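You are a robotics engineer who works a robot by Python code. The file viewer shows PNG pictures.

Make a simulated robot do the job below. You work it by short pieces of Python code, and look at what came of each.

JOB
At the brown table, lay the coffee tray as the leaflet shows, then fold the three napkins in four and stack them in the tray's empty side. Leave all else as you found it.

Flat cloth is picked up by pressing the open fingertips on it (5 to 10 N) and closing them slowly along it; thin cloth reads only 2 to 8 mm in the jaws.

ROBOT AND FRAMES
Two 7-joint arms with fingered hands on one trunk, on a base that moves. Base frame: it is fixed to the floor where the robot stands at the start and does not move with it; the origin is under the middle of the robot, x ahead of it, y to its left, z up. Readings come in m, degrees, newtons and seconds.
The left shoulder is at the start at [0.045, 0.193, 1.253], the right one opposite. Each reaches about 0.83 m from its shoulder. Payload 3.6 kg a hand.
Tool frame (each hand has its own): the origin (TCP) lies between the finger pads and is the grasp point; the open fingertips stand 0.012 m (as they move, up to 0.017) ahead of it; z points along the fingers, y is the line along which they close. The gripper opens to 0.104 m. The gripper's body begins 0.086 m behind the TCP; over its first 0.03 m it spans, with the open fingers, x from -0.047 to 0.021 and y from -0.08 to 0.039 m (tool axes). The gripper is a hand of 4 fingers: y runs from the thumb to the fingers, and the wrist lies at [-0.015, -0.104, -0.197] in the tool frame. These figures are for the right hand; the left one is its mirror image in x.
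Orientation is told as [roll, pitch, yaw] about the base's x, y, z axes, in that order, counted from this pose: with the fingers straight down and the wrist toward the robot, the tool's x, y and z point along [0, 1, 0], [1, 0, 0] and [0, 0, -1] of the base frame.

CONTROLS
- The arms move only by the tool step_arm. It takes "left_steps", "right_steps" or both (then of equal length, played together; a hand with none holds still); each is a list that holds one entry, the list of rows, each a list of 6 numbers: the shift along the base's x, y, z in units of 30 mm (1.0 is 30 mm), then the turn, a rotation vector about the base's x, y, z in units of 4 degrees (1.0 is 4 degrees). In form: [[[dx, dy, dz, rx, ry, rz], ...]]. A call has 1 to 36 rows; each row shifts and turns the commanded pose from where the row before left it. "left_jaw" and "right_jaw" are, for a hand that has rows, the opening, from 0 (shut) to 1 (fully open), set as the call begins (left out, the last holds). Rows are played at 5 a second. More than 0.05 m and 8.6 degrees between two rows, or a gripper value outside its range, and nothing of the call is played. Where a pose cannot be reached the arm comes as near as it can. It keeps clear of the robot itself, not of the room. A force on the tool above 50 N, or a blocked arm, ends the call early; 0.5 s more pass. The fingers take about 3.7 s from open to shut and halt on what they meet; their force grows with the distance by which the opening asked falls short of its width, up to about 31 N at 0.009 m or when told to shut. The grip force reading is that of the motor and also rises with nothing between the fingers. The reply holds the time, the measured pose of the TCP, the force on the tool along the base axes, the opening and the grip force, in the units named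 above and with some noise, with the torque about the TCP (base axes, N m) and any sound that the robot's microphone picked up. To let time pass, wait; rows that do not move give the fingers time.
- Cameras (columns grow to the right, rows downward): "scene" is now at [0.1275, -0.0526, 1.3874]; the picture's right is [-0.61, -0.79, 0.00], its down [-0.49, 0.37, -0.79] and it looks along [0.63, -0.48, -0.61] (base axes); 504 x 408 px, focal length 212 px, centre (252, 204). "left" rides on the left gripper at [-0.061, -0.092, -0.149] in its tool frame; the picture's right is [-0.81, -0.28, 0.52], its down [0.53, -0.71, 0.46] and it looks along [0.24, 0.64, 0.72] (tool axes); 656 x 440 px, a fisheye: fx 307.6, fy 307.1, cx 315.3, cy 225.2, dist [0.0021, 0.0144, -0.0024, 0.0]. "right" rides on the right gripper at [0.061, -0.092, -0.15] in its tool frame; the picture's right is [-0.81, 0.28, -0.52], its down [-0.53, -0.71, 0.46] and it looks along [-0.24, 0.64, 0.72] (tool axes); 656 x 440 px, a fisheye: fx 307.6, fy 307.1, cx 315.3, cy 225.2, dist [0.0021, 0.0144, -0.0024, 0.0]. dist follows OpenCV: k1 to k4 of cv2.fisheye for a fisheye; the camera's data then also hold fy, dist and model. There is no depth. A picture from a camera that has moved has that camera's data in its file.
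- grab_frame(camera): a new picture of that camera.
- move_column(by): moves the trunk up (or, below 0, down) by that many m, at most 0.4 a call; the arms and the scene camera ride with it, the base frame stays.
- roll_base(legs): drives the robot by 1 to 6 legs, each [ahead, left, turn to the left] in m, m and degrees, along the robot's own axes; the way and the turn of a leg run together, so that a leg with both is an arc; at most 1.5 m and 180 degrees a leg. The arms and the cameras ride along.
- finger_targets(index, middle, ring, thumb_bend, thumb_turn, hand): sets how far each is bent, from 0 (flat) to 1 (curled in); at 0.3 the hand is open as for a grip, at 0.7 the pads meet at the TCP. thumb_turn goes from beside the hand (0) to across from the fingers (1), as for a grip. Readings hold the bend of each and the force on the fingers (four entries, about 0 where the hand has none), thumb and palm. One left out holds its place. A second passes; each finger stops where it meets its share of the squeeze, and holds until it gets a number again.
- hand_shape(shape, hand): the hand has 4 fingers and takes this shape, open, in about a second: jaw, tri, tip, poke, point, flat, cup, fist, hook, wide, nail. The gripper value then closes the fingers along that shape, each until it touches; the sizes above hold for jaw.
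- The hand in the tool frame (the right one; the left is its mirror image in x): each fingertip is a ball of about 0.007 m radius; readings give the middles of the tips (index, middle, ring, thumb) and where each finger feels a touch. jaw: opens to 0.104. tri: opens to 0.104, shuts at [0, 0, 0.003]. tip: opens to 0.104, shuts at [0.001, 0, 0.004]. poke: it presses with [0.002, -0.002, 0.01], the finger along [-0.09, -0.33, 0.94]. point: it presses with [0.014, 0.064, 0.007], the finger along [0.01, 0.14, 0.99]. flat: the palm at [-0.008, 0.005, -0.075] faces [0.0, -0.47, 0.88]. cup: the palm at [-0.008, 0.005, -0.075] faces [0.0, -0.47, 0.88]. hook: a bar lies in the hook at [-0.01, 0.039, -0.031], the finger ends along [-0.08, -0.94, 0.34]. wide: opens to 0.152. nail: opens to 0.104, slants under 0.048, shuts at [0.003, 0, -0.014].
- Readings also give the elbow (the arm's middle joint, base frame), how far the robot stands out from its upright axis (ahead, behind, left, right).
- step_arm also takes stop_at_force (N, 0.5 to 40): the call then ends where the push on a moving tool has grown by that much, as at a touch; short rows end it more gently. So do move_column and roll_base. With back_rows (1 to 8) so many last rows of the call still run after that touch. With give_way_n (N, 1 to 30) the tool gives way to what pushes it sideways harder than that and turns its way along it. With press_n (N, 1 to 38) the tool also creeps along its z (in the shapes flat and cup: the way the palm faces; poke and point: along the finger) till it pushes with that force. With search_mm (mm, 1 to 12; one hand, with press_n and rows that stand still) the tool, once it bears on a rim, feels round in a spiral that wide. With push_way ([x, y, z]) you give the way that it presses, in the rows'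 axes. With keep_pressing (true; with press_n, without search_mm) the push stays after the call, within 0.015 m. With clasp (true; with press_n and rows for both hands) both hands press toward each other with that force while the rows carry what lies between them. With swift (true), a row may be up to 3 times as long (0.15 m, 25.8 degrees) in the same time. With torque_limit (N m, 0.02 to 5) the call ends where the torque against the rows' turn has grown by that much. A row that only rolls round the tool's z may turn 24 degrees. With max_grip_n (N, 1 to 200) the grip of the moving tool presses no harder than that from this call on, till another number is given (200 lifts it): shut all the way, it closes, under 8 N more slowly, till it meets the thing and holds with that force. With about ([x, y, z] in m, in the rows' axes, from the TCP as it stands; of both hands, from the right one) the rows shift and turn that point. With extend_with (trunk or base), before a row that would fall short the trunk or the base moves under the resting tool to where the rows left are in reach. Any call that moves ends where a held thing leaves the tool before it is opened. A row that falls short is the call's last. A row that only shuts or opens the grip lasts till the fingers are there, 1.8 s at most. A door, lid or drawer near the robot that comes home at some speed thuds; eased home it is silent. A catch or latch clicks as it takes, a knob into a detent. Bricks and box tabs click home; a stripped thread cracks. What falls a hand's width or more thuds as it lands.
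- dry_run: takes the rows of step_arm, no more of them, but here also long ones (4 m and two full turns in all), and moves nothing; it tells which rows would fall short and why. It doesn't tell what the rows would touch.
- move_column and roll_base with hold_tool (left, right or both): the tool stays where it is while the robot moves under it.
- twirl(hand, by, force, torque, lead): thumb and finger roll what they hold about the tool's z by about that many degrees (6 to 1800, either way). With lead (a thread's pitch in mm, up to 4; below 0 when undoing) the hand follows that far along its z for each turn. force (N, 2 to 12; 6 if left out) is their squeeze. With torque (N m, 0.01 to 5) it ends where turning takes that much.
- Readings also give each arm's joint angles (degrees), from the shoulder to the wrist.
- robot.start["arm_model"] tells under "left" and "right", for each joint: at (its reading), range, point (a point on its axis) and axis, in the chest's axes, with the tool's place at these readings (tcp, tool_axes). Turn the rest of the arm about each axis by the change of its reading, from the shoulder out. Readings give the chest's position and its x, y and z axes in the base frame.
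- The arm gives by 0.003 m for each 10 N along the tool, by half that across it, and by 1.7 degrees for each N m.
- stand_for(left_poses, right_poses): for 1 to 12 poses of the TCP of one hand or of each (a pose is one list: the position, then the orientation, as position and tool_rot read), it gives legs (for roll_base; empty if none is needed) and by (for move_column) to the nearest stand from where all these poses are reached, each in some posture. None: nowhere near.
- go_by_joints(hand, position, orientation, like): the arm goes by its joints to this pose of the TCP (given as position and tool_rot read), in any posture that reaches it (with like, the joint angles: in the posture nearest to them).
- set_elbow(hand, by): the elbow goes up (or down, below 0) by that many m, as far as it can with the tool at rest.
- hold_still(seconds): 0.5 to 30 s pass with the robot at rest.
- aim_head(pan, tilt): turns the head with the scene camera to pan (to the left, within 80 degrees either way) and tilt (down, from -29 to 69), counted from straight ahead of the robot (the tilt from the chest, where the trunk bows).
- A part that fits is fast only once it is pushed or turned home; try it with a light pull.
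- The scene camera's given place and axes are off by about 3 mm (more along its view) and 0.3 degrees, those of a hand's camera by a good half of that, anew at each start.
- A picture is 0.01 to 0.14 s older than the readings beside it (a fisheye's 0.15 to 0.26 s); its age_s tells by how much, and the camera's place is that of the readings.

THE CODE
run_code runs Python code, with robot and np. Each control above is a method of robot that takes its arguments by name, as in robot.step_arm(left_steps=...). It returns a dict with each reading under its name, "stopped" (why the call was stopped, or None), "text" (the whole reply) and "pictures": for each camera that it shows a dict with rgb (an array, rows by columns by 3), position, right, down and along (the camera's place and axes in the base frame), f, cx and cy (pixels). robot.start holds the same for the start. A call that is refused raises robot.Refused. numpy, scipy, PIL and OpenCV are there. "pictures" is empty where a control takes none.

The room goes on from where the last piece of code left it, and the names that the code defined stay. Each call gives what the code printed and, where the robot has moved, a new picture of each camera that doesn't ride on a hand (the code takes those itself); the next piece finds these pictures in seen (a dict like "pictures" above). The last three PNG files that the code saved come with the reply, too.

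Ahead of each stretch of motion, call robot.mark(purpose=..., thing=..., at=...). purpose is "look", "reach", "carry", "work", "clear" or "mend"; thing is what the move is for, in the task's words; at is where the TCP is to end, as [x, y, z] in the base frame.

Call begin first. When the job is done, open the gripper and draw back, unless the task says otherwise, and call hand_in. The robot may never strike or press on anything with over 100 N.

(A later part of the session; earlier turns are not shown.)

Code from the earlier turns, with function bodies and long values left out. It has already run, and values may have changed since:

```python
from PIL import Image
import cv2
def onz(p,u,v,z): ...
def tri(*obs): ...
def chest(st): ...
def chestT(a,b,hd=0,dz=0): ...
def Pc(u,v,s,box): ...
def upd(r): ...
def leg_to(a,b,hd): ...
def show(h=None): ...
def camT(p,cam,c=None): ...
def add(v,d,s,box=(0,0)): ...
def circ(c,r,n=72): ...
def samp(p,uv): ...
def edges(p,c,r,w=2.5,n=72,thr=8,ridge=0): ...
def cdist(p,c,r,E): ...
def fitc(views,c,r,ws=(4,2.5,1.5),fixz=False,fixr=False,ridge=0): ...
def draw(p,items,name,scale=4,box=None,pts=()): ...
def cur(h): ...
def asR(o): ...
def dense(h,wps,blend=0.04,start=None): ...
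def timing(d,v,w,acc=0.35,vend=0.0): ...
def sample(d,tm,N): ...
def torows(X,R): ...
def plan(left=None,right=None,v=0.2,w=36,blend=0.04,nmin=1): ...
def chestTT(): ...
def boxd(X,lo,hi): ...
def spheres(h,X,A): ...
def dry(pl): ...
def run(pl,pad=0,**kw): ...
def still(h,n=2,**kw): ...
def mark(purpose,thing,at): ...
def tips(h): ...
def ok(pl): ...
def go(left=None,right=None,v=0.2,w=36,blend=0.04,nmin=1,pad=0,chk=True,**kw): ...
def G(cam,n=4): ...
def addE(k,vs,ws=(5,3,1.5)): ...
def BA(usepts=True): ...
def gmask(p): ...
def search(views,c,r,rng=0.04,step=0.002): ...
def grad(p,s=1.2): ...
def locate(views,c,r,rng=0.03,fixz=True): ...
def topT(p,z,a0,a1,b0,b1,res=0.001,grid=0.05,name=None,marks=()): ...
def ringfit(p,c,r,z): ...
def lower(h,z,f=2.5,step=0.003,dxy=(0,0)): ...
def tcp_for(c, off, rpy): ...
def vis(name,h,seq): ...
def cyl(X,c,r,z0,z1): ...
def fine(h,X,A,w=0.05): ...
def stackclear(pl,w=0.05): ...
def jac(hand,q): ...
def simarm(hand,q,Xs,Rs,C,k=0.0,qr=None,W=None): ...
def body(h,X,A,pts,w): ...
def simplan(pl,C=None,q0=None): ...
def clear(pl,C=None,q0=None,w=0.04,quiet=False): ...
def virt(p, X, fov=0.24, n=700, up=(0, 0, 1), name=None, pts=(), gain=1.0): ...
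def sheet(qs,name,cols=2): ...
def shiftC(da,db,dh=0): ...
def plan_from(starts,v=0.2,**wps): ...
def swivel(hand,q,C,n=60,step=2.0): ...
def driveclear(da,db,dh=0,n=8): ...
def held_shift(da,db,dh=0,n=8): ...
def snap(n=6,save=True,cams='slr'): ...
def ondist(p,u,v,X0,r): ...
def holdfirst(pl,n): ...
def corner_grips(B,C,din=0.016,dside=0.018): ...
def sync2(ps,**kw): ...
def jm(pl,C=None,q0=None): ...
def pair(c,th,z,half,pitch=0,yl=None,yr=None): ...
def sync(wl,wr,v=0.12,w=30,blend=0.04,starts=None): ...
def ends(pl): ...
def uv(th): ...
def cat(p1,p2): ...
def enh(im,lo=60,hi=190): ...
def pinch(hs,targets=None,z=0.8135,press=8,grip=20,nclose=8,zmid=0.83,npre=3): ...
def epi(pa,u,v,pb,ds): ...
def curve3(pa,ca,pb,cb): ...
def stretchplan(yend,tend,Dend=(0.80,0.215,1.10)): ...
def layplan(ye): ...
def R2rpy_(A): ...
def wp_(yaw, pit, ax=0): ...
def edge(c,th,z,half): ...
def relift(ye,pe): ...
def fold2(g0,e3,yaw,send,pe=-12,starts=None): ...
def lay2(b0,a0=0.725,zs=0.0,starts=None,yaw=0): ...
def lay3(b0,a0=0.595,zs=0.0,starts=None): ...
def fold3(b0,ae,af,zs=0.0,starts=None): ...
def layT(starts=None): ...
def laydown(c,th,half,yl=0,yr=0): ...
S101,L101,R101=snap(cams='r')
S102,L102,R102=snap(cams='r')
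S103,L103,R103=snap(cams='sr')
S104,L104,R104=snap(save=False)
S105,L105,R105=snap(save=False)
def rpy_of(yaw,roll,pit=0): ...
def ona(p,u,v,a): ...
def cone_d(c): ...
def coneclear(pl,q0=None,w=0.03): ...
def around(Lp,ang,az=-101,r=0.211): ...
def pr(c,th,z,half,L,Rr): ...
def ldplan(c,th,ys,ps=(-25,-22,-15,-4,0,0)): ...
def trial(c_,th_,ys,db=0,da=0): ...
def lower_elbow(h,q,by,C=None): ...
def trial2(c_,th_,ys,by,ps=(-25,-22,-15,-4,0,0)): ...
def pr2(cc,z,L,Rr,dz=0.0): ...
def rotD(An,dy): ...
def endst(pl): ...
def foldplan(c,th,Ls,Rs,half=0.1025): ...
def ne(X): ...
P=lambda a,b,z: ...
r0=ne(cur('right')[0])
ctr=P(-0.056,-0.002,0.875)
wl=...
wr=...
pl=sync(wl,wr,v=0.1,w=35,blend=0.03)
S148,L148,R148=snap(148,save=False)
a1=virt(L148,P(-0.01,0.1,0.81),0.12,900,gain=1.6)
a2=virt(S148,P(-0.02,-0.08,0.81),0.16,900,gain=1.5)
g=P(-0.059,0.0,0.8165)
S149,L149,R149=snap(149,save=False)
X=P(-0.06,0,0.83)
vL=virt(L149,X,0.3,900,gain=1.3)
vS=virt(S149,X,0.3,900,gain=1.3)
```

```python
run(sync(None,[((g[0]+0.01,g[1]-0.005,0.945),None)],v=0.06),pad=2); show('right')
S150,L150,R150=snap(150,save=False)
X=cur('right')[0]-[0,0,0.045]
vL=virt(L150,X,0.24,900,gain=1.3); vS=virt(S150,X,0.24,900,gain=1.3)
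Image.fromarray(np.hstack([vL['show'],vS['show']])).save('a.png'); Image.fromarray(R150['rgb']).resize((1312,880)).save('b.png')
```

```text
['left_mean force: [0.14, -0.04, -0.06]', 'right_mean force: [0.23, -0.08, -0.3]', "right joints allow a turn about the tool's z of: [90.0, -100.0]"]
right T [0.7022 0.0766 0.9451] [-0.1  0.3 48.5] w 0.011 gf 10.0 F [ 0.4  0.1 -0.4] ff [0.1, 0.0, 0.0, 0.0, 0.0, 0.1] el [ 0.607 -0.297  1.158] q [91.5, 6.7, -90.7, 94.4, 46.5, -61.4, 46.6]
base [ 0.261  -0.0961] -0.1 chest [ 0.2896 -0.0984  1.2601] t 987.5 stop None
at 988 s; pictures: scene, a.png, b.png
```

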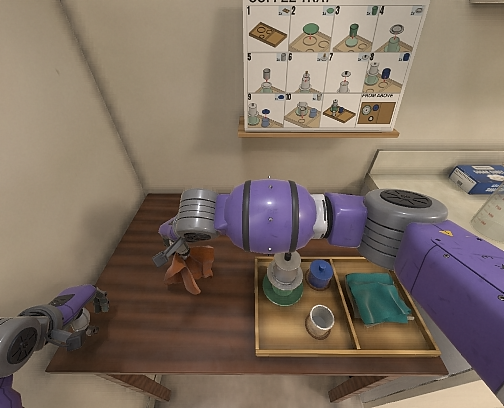

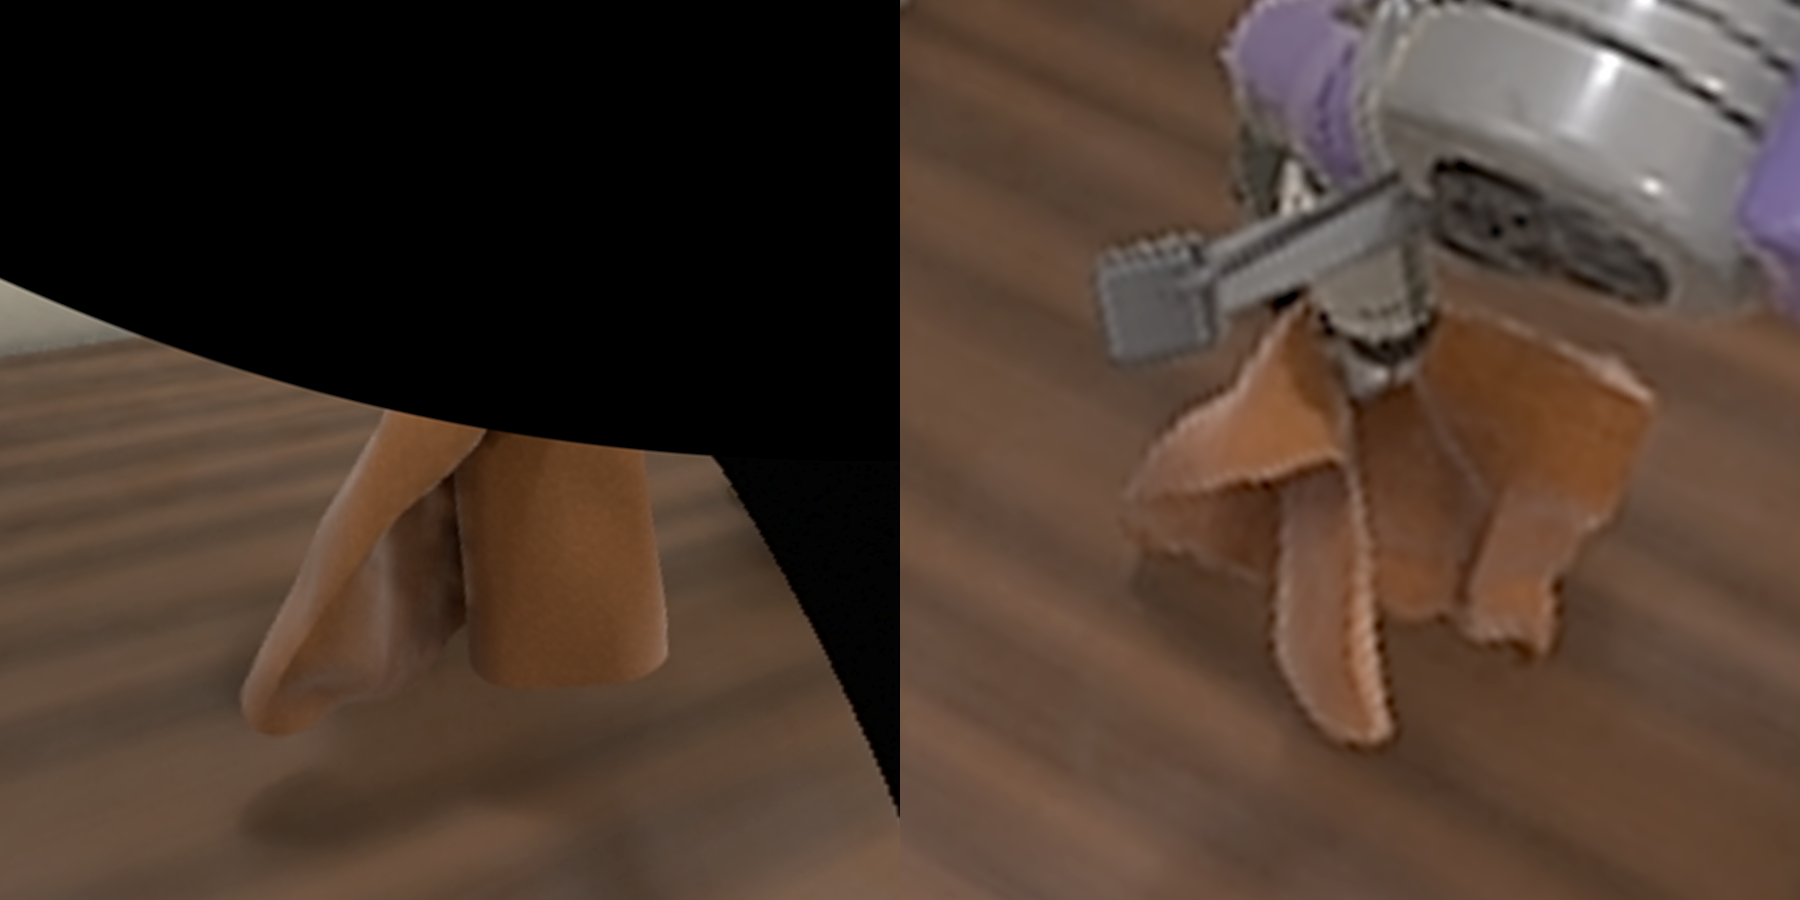

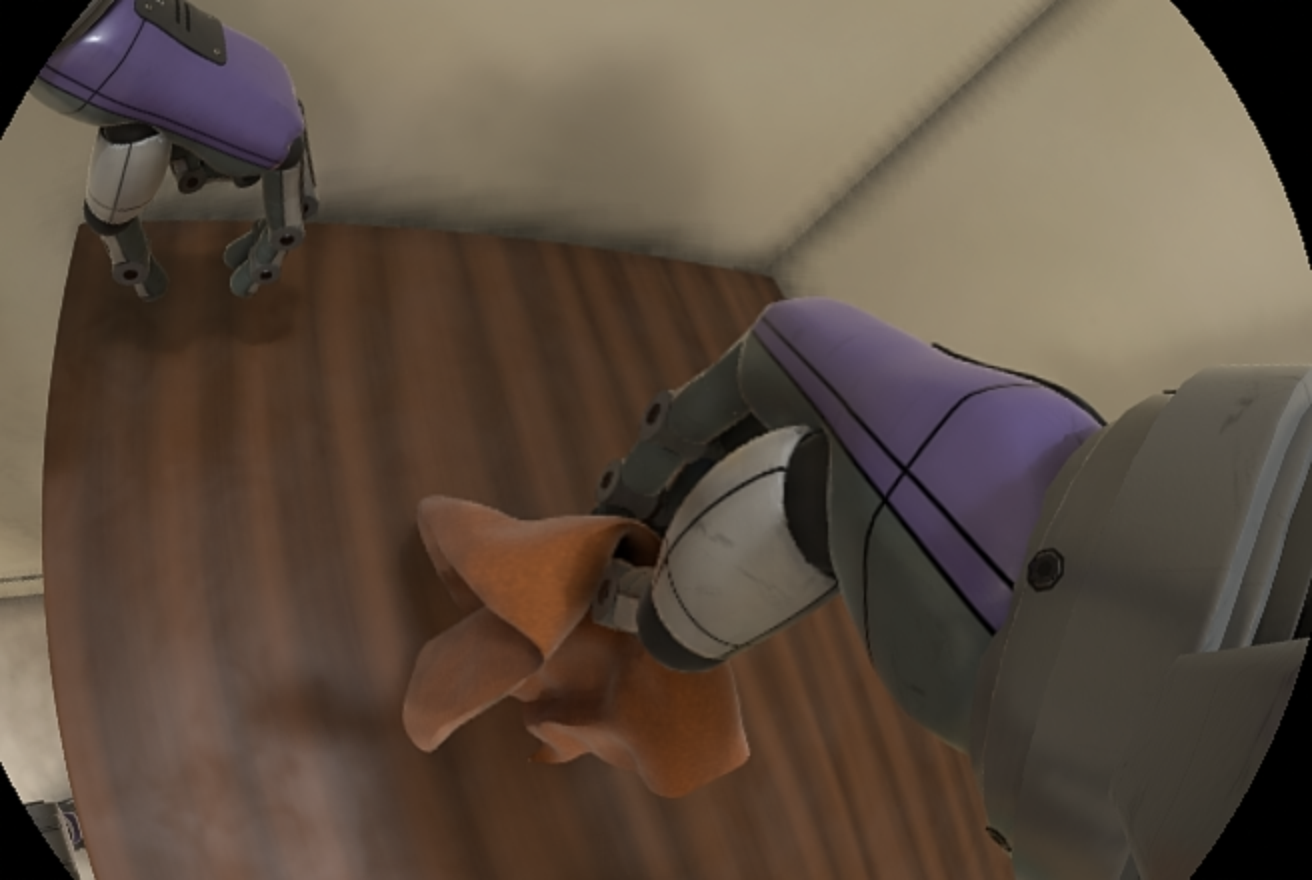

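```python
import re
names=sorted([k for k in globals() if re.fullmatch(r'R\d+',k) and isinstance(globals()[k],dict)],key=lambda s:int(s[1:]))
print(names)
sel=[k for k in names if 60<=int(k[1:])<=118]
th_=[]
for k in sel:
    im=cv2.resize(globals()[k]['rgb'],(225,151)); cv2.putText(im,k,(4,16),0,0.55,(255,255,0),2); th_.append(im)
while len(th_)%8: th_.append(np.zeros_like(th_[0]))
Image.fromarray(np.vstack([np.hstack(th_[i:i+8]) for i in range(0,len(th_),8)])).save('a.png')
```

```text
['R0', 'R1', 'R2', 'R3', 'R4', 'R5', 'R6', 'R7', 'R8', 'R9', 'R10', 'R11', 'R12', 'R13', 'R14', 'R15', 'R16', 'R17', 'R18', 'R19', 'R20', 'R21', 'R22', 'R23', 'R24', 'R25', 'R26', 'R27', 'R28', 'R29', 'R30', 'R31', 'R32', 'R33', 'R34', 'R35', 'R36', 'R37', 'R38', 'R39', 'R40', 'R41', 'R42', 'R43', 'R44', 'R45', 'R46', 'R47', 'R48', 'R49', 'R50', 'R51', 'R52', 'R53', 'R54', 'R55', 'R56', 'R57', 'R58', 'R59', 'R60', 'R61', 'R62', 'R63', 'R64', 'R65', 'R66', 'R67', 'R68', 'R69', 'R70', 'R71', 'R72', 'R73', 'R74', 'R75', 'R76', 'R77', 'R78', 'R79', 'R80', 'R81', 'R82', 'R83', 'R84', 'R85', 'R86', 'R87', 'R88', 'R89', 'R90', 'R91', 'R92', 'R93', 'R94', 'R95', 'R96', 'R97', 'R98', 'R99', 'R100', 'R101', 'R102', 'R103', 'R104', 'R105', 'R106', 'R107', 'R108', 'R109', 'R110', 'R111', 'R112', 'R113', 'R114', 'R115', 'R116', 'R117', 'R118', 'R119', 'R120', 'R121', 'R122', 'R123', 'R124', 'R125', 'R126', 'R127', 'R128', 'R129', 'R130', 'R131', 'R132', 'R133', 'R134', 'R135', 'R136', 'R137', 'R138', 'R139', 'R140', 'R141', 'R142', 'R143', 'R144', 'R145', 'R146', 'R147', 'R148', 'R149', 'R150']
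at 988 s; pictures: a.png
```

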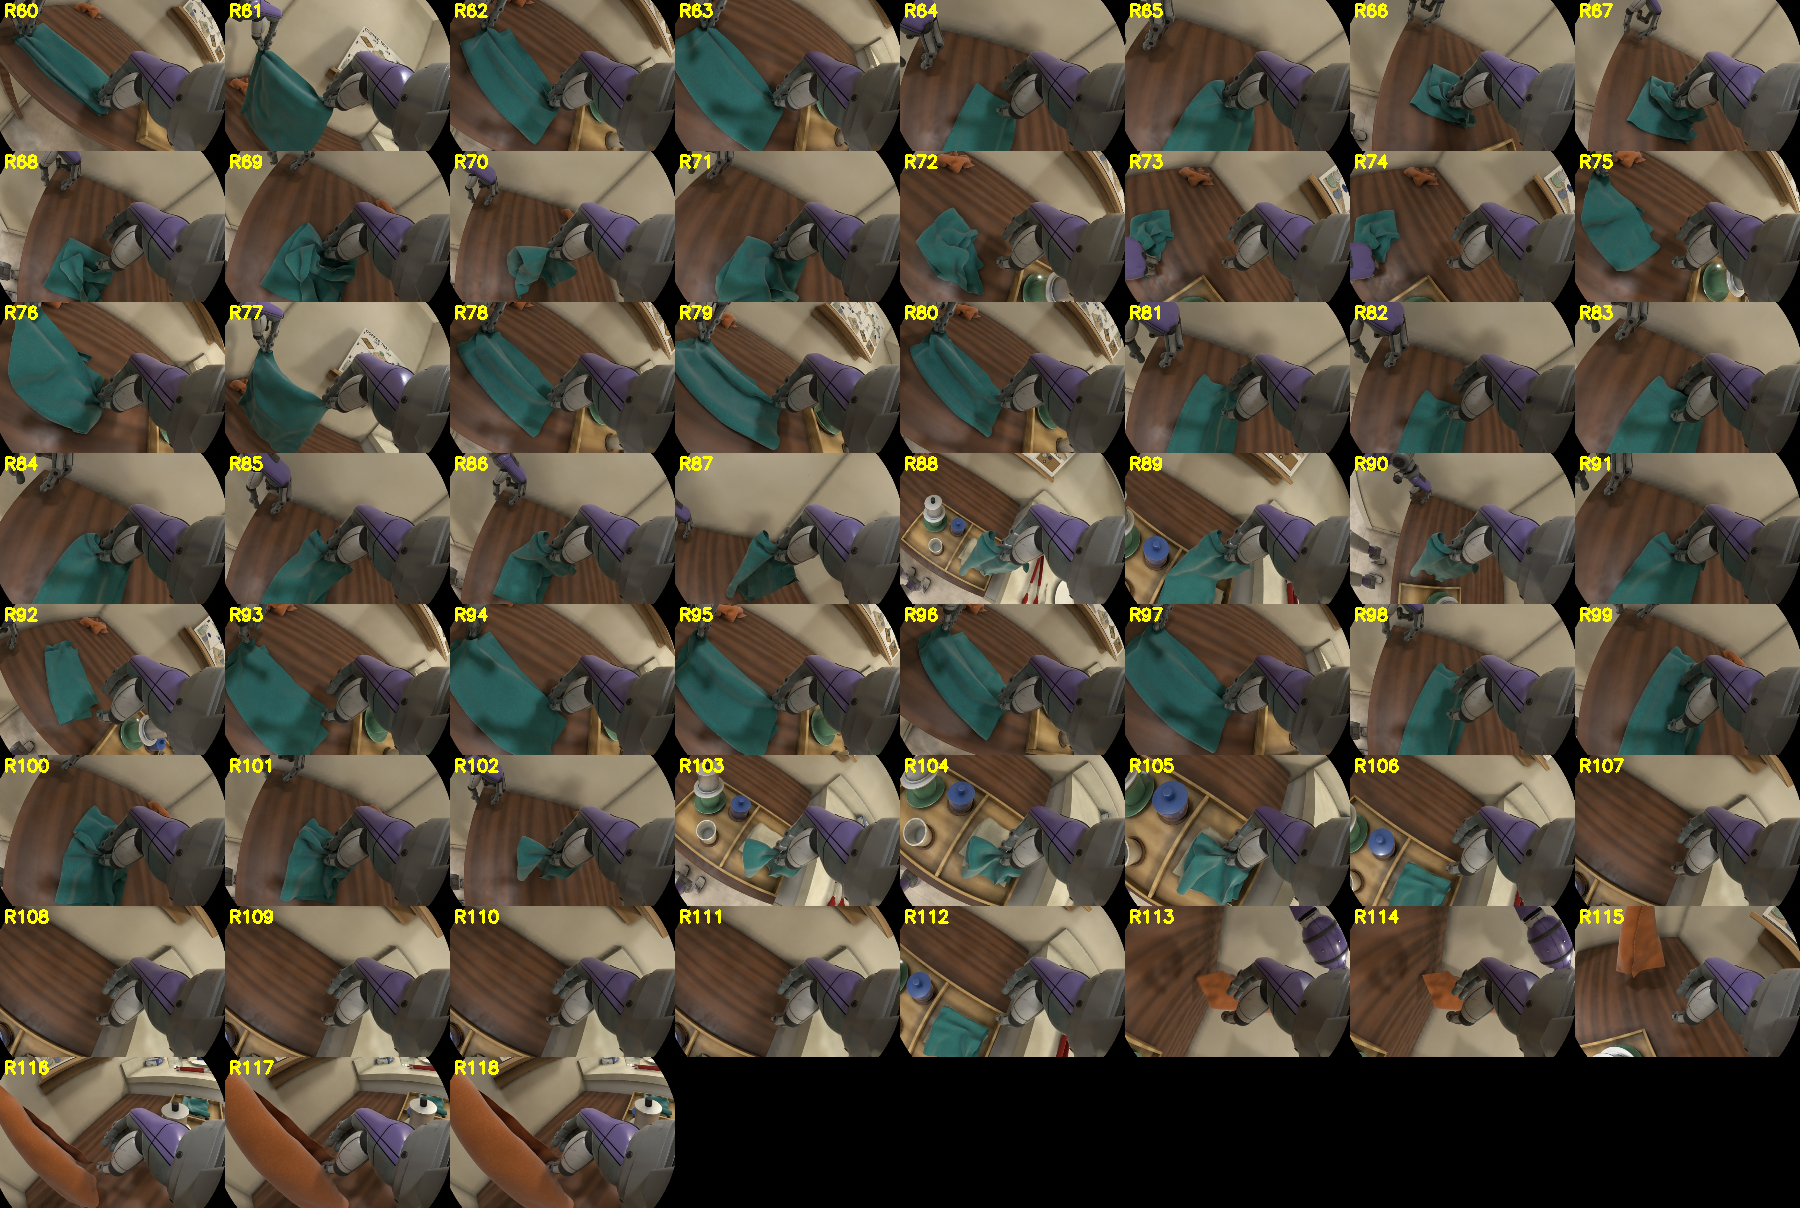

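```python
cr=lambda p: cv2.resize(p['rgb'][180:440,150:450],(600,520),interpolation=cv2.INTER_CUBIC)
Image.fromarray(np.vstack([np.hstack([cr(R101),cr(R102),cr(R103)]),np.hstack([cr(R104),cr(R105),cr(R150)])])).save('a.png')
def tcpR(p):
    A=np.array([p['right'],p['down'],p['along']]).T@np.linalg.inv(np.array([[-0.81,0.28,-0.52],[-0.53,-0.71,0.46],[-0.24,0.64,0.72]]).T)
    return np.array(p['position'])-A@np.array([0.061,-0.092,-0.15])
ims=[]
for k in (102,103,104):
    X=tcpR(globals()['R%d'%k]); print(k,X.round(3)); ims.append(virt(globals()['S%d'%k],X-[0,0,0.045],0.24,600,gain=1.3)['show'])
X=tcpR(R102); ims2=[virt(L102,X-[0,0,0.045],0.24,600,gain=1.3)['show'],virt(S105,(0.66,-0.42,0.84),0.24,600,gain=1.3)['show'],virt(S150,(0.66,-0.42,0.84),0.24,600,gain=1.3)['show']]
Image.fromarray(np.vstack([np.hstack(ims),np.hstack(ims2)])).save('b.png')
```

```text
102 [0.687 0.086 0.935]
103 [ 0.612 -0.423  0.961]
104 [ 0.653 -0.425  0.893]
at 988 s; pictures: a.png, b.png
```

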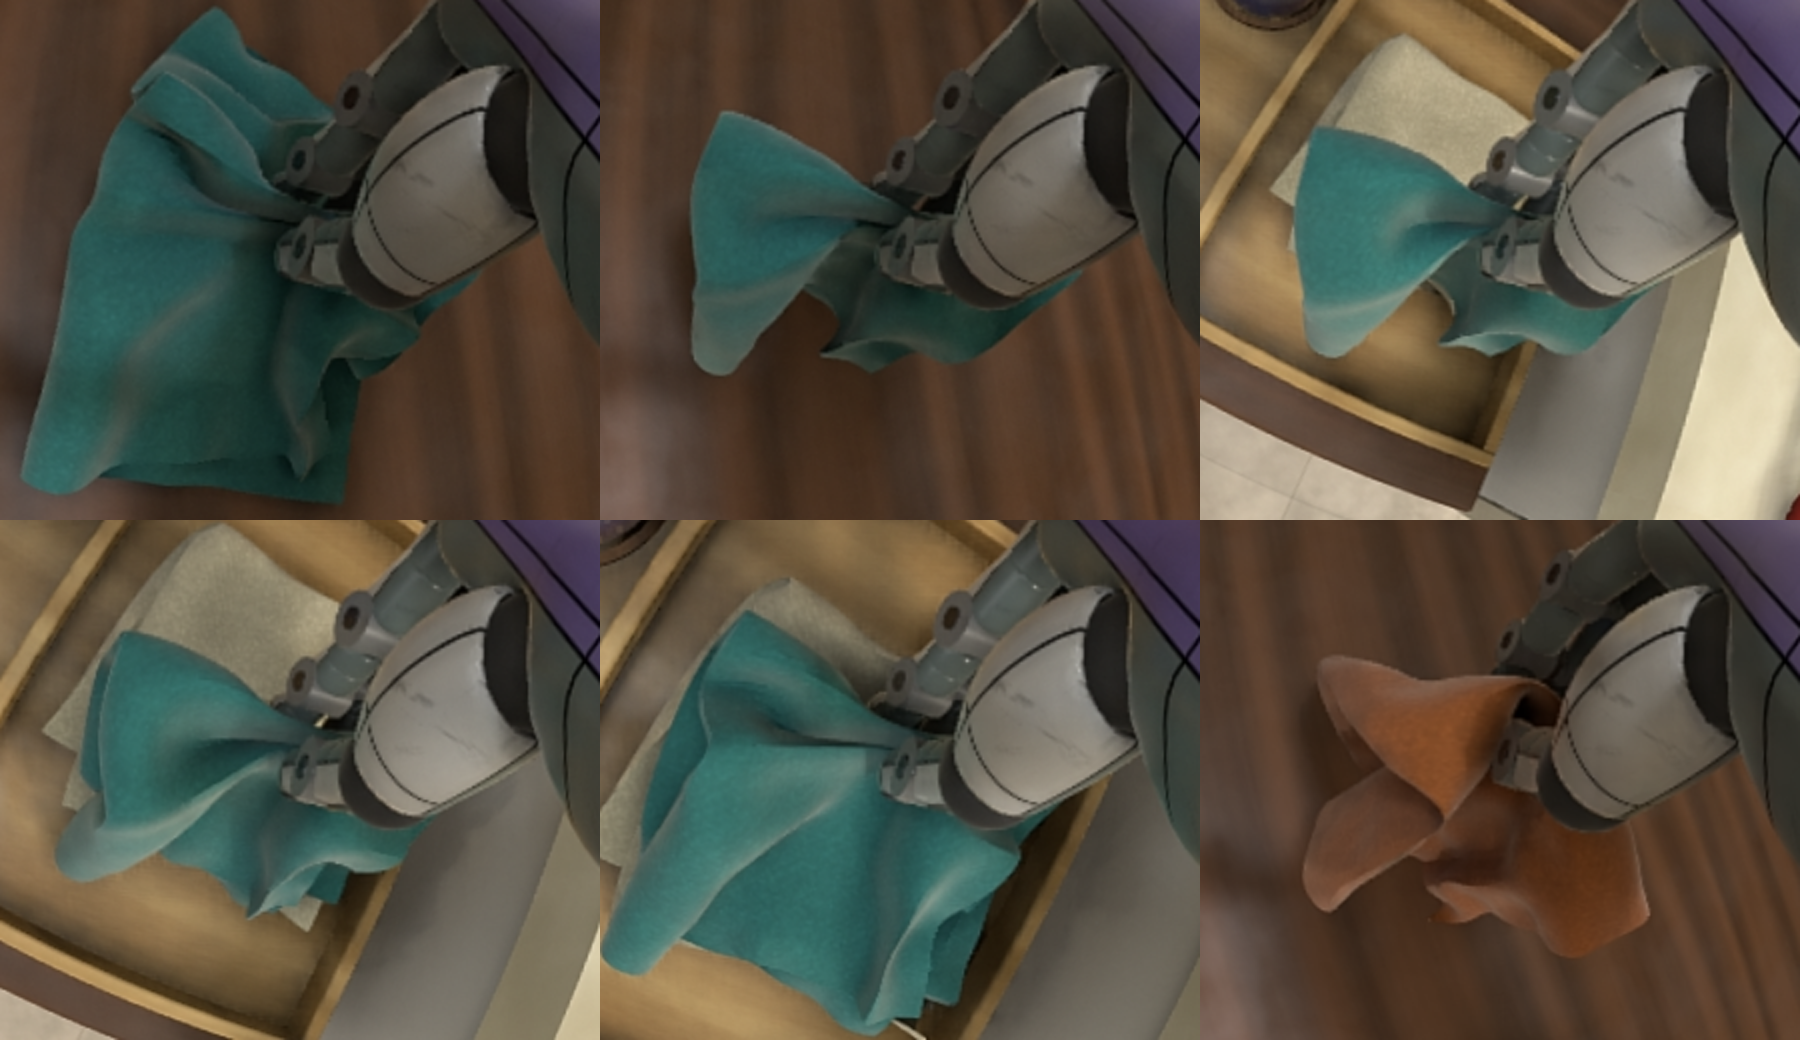

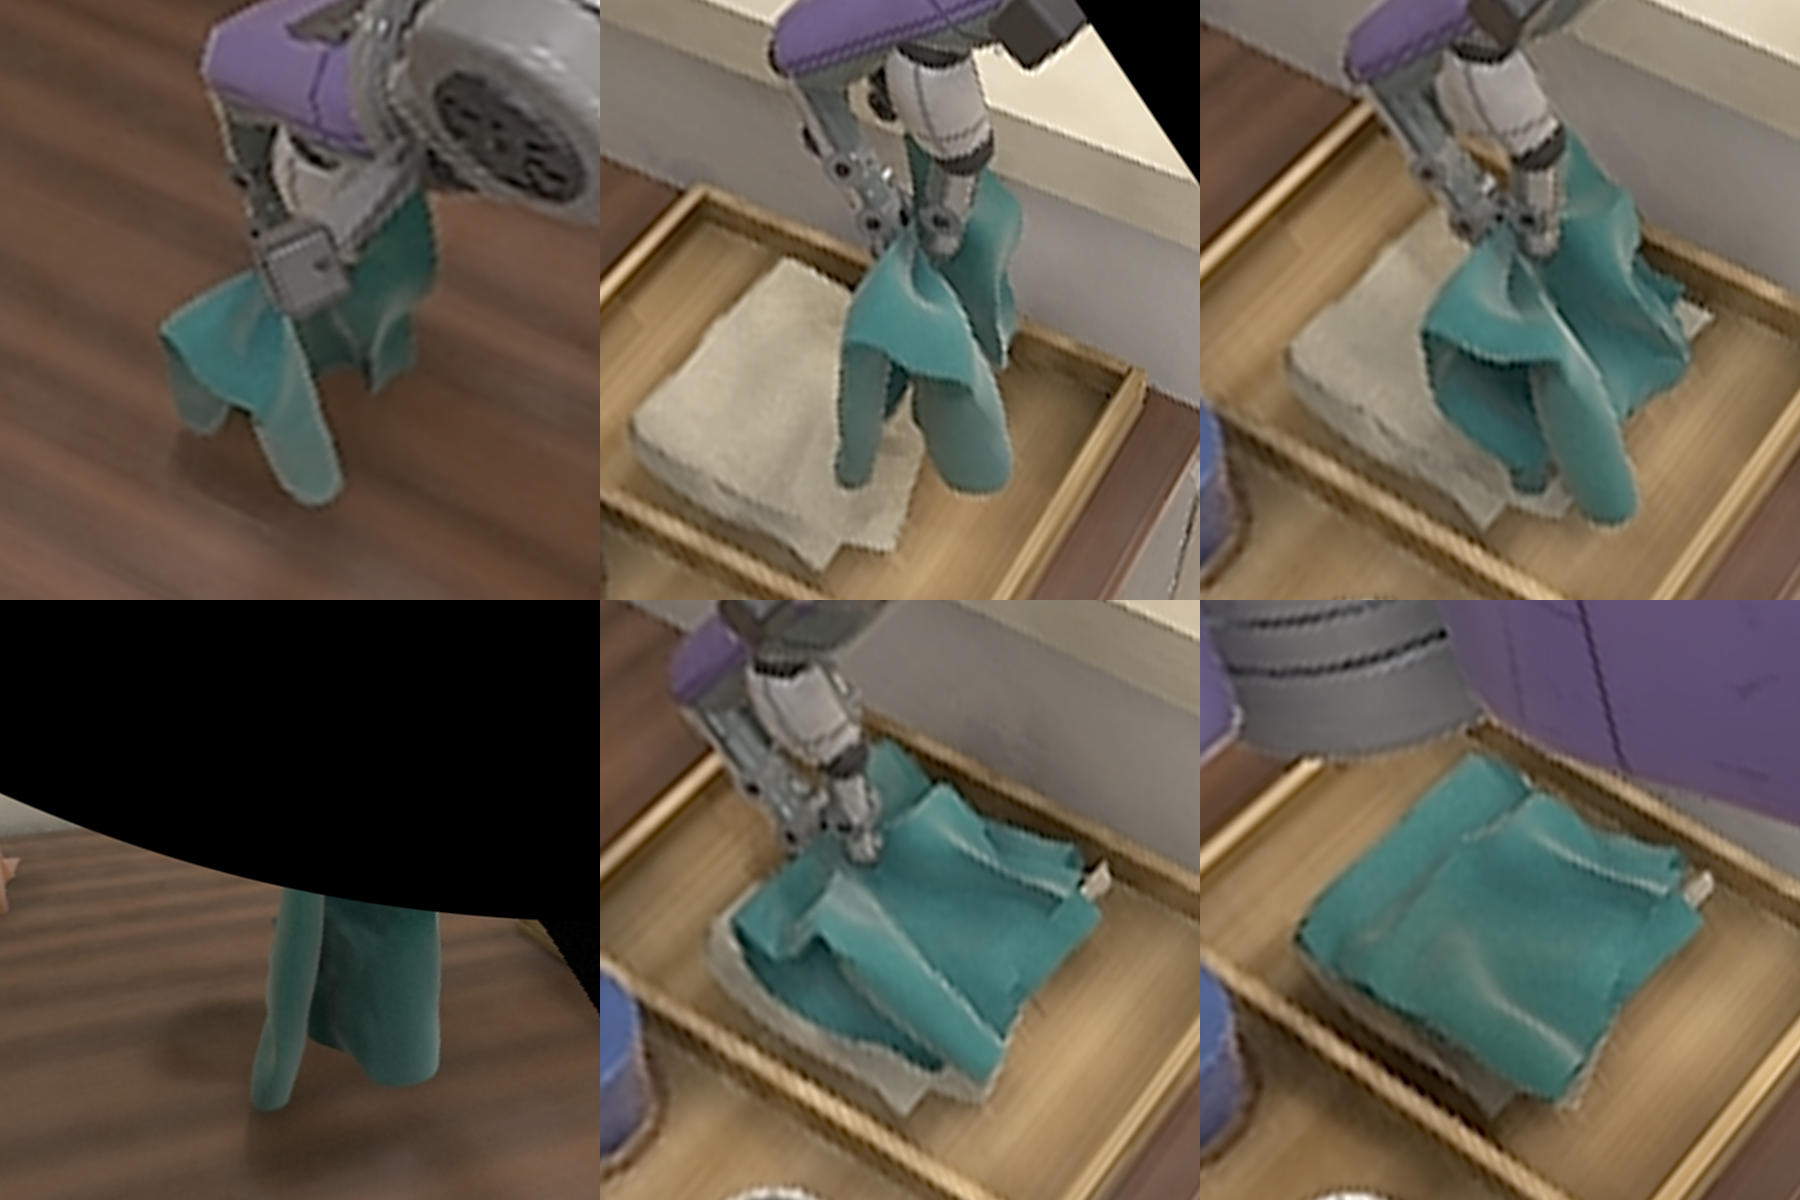

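```python
wr=[((0.82,-0.02,0.995),(0,0,33)),((0.85,-0.25,1.005),(0,0,10)),((0.79,-0.405,1.0),(0,2,0)),((0.70,-0.421,0.992),(0,6,0)),((0.615,-0.421,0.985),(0,10,0))]
pl=sync(None,wr,v=0.13,w=30,blend=0.08); w_,m_,q=clear(pl); print(ok(pl))
lay=[((0.606,-0.423,0.958),(0,13,0)),((0.618,-0.423,0.94),(0,15,0)),((0.652,-0.423,0.911),(0,18,0)),((0.68,-0.423,0.887),(0,21,0)),((0.70,-0.423,0.866),(0,24,0))]
pl2=sync(None,lay,v=0.06,starts=endst(pl)); clear(pl2,q0=q)
X=pl['right'][0]; print('min horiz dist to stack',np.linalg.norm(X[:,:2]-[0.692,-0.178],axis=1).min(),'pot',np.linalg.norm(X[:,:2]-[0.717,-0.284],axis=1).min())
```

```text
right 30 rows; near: {} jmargin 9 (j4 row 30) end el [ 0.32 -0.6   1.25] q [ 89.  94. -84. 135.  61. -60.  49.]
True
right 15 rows; near: {'tray': (0.032, 15, 'fing')} jmargin 9 (j4 row 0) end el [ 0.45 -0.57  1.19] q [ 85.  67. -89.  99.  68. -60.  38.]
min horiz dist to stack 0.1476757224391364 pot 0.11176998207785814
at 988 s; pictures: scene
```

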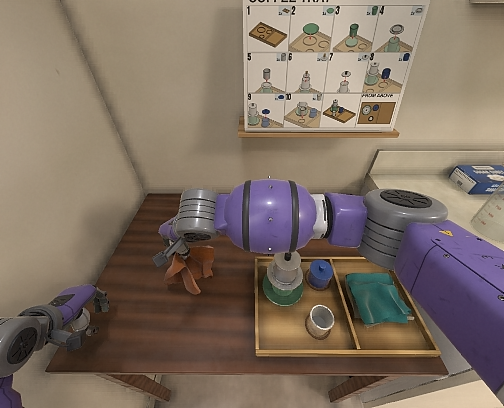

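```python
mark('carry','orange napkin to the stack in the tray',(0.70,-0.423,0.866))
run(pl,pad=2); show('right')
S151,L151,R151=snap(151,save=False)
X=cur('right')[0]-[-0.02,0,0.06]
vS=virt(S151,X,0.27,900,gain=1.3); vR=virt(R151,X,0.3,900,gain=1.3)
Image.fromarray(np.hstack([vS['show'],vR['show']])).save('a.png')
```

```text
['left_mean force: [0.42, 0.08, -0.02]', 'right_mean force: [0.03, -0.18, -0.25]', "right joints allow a turn about the tool's z of: [120.0, -210.0]"]
right T [ 0.6155 -0.4211  0.9848] [0.  9.8 0. ] w 0.011 gf 10.2 F [ 0.3 -0.2 -0.3] ff [0.0, 0.0, 0.1, 0.1, 0.0, 0.0] el [ 0.318 -0.605  1.255] q [86.4, 94.0, -81.3, 135.2, 60.4, -60.1, 49.6]
base [ 0.2611 -0.0961] -0.1 chest [ 0.2895 -0.0984  1.2603] t 994.9 stop None
at 996 s; pictures: scene, a.png
```

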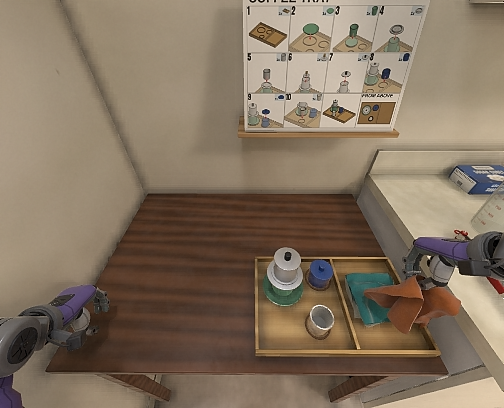

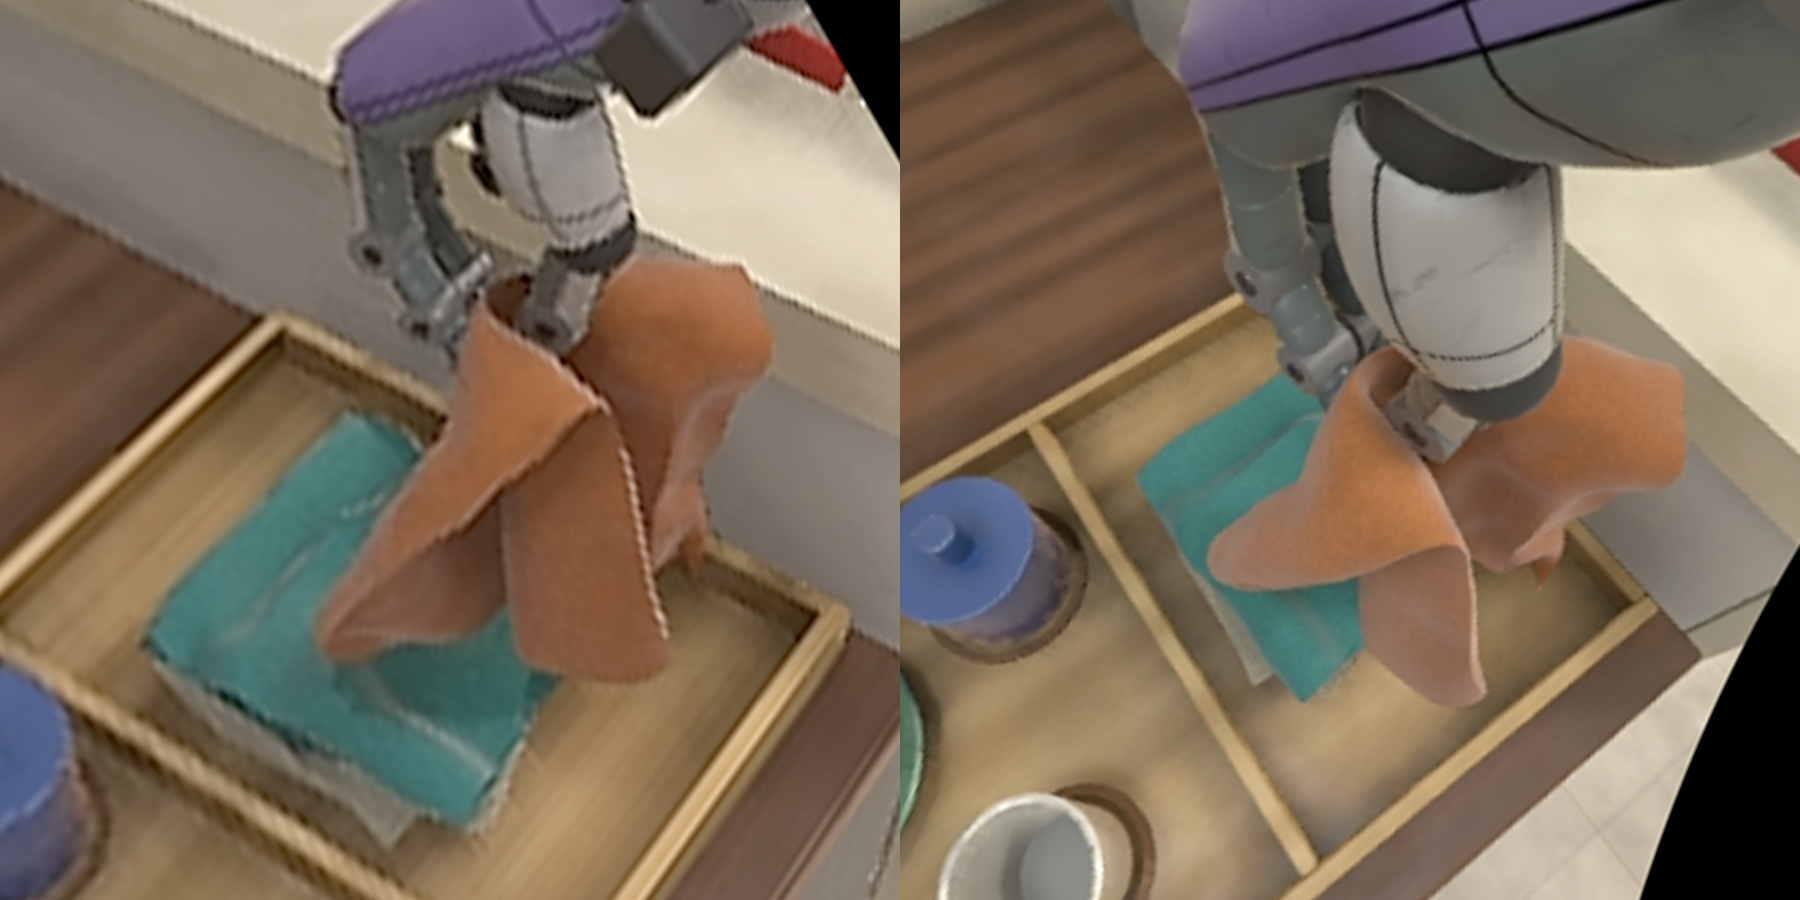

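```python
T0=cur('right')[0]
for nm,a,b in [('far half fold corner',(325,635),(310,555)),('far half fold corner2',(345,662),(335,585)),('near half fold corner',(667,655),(587,690)),('near half fold low',(600,685),(555,706)),('tip A',(698,577),(640,592)),('ridge L end',(600,405),(565,548)),('ridge R',(745,268),(780,372)),('ridge R2',(770,355),(785,470)),
   ('teal FL',(145,630),(238,478)),('teal NL',(465,828),(405,702))]:
    X,r_=tri((vS,*a),(vR,*b)); print(nm,X.round(3),(X-T0).round(3),r_)
H=curve3(vS,[(400,655),(450,642),(495,620)],vR,[(335,585),(400,590),(458,580)])
print('teal FR',onz(vS,350,410,0.84).round(3))
```

```text
far half fold corner [ 0.644 -0.366  0.888] [ 0.028  0.056 -0.097] [0.0017, 0.0017]
far half fold corner2 [ 0.634 -0.367  0.878] [ 0.019  0.055 -0.107] [0.0009, 0.0009]
near half fold corner [ 0.551 -0.413  0.898] [-0.065  0.008 -0.087] [0.0009, 0.0009]
near half fold low [ 0.558 -0.399  0.894] [-0.058  0.022 -0.09 ] [0.0066, 0.0066]
tip A [ 0.565 -0.456  0.879] [-0.051 -0.035 -0.106] [0.0002, 0.0002]
ridge L end [ 0.577 -0.408  0.994] [-0.039  0.013  0.01 ] [0.0011, 0.0011]
ridge R [ 0.584 -0.498  0.97 ] [-0.032 -0.077 -0.015] [0.0001, 0.0001]
ridge R2 [ 0.563 -0.482  0.96 ] [-0.052 -0.061 -0.025] [0.0015, 0.0015]
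teal FL [ 0.714 -0.359  0.839] [ 0.099  0.062 -0.146] [0.0008, 0.0008]
teal NL [ 0.59  -0.365  0.827] [-0.025  0.056 -0.158] [0.0003, 0.0003]
(400, 655) [376. 588.] [ 0.6237 -0.3786  0.8773] [0.0, 0.0]
(450, 642) [421. 586.] [ 0.615  -0.3926  0.8753] [0.0, 0.0]
(495, 620) [458. 580.] [ 0.6074 -0.4048  0.8794] [0.0005, 0.0005]
teal FR [ 0.719 -0.476  0.84 ]
at 996 s; pictures: none, as the robot has not moved
```

```python
lay=[((0.596,-0.421,0.957),(0,20,0)),((0.607,-0.421,0.935),(0,20,0)),((0.647,-0.421,0.905),(0,20,0))]
pl=sync(None,lay,v=0.055,w=20,blend=0.02); w_,m_,q=clear(pl)
if ok(pl):
    run(pl,pad=0); show('right')
    S152,L152,R152=snap(152,save=False)
    X=(0.635,-0.42,0.87)
    vS=virt(S152,X,0.25,900,gain=1.3); vR=virt(R152,X,0.25,900,gain=1.3)
    Image.fromarray(np.hstack([vS['show'],vR['show']])).save('a.png')
```

```text
right 12 rows; near: {} jmargin 9 (j4 row 0) end el [ 0.39 -0.59  1.22] q [ 82.  79. -85. 117.  63. -61.  45.]
["right joints allow a turn about the tool's z of: [140.0, -190.0]"]
right T [ 0.647  -0.4211  0.9057] [ 0.  20.1  0. ] w 0.0058 gf 9.9 F [-0.  -0.2 -0.1] ff [0.0, 0.0, 0.0, 0.0, 0.0, 0.0] el [ 0.391 -0.592  1.22 ] q [87.0, 79.1, -90.3, 117.2, 63.3, -60.1, 45.6]
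base [ 0.261  -0.0961] -0.1 chest [ 0.2897 -0.0985  1.2598] t 998.9 stop None
at 999 s; pictures: scene, a.png
```

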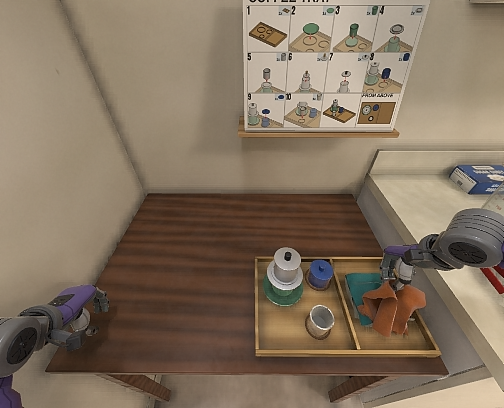

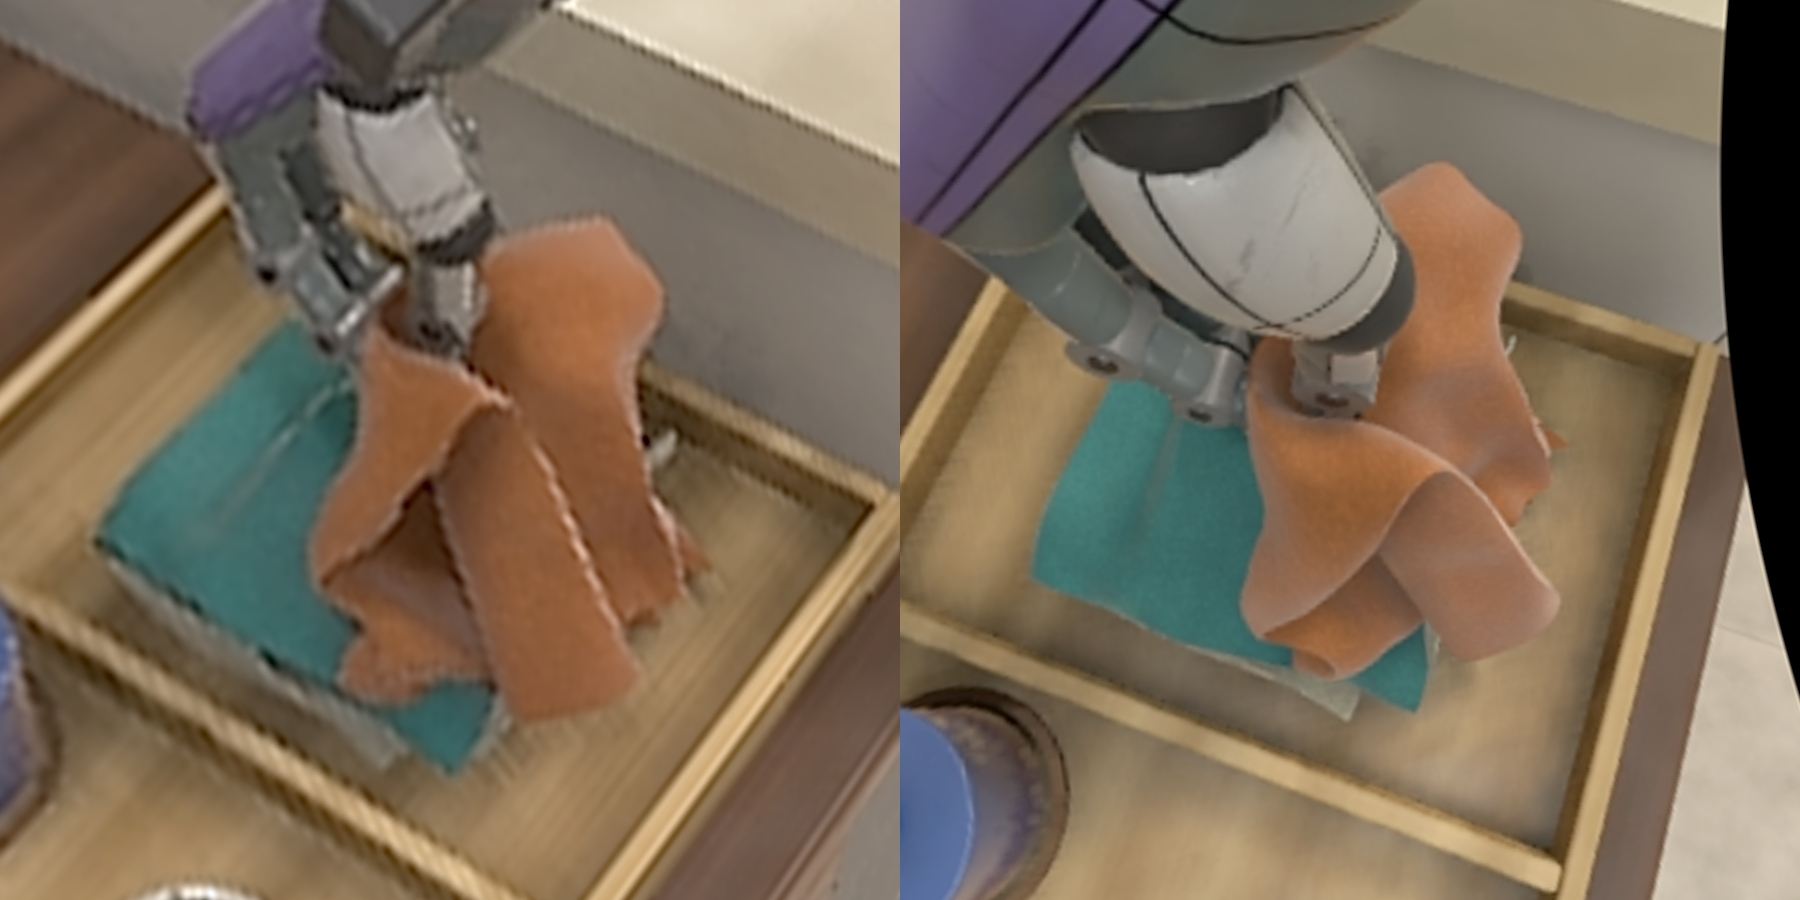

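```python
print(tri((vS,355,692),(vR,410,672)))
lay=[((0.682,-0.421,0.882),(0,21,0)),((0.708,-0.421,0.866),(0,22,0))]
pl=sync(None,lay,v=0.05,w=20,blend=0.02); w_,m_,q=clear(pl)
if ok(pl):
    run(pl,pad=1); show('right')
    S153,L153,R153=snap(153,save=False)
    X=(0.66,-0.42,0.855)
    vS=virt(S153,X,0.25,900,gain=1.3); vR=virt(R153,X,0.25,900,gain=1.3)
    Image.fromarray(np.hstack([vS['show'],vR['show']])).save('a.png')
```

```text
(array([ 0.626 , -0.3612,  0.8286]), [0.0005, 0.0005])
right 9 rows; near: {'tray': (0.033, 9, 'fing')} jmargin 27 (j4 row 0) end el [ 0.45 -0.57  1.19] q [ 86.  67. -91.  99.  67. -58.  39.]
["right joints allow a turn about the tool's z of: [150.0, -100.0]"]
right T [ 0.7083 -0.421   0.8653] [ 0.2 22.1  0.1] w 0.0055 gf 10.4 F [ 0.1 -0.1 -0.1] ff [0.0, 0.0, 0.0, 0.0, 0.0, 0.1] el [ 0.448 -0.565  1.192] q [85.0, 66.5, -89.6, 98.4, 67.1, -58.0, 38.6]
base [ 0.261  -0.0961] -0.1 chest [ 0.2898 -0.0984  1.2598] t 1001.2 stop None
at 1001 s; pictures: scene, a.png
```

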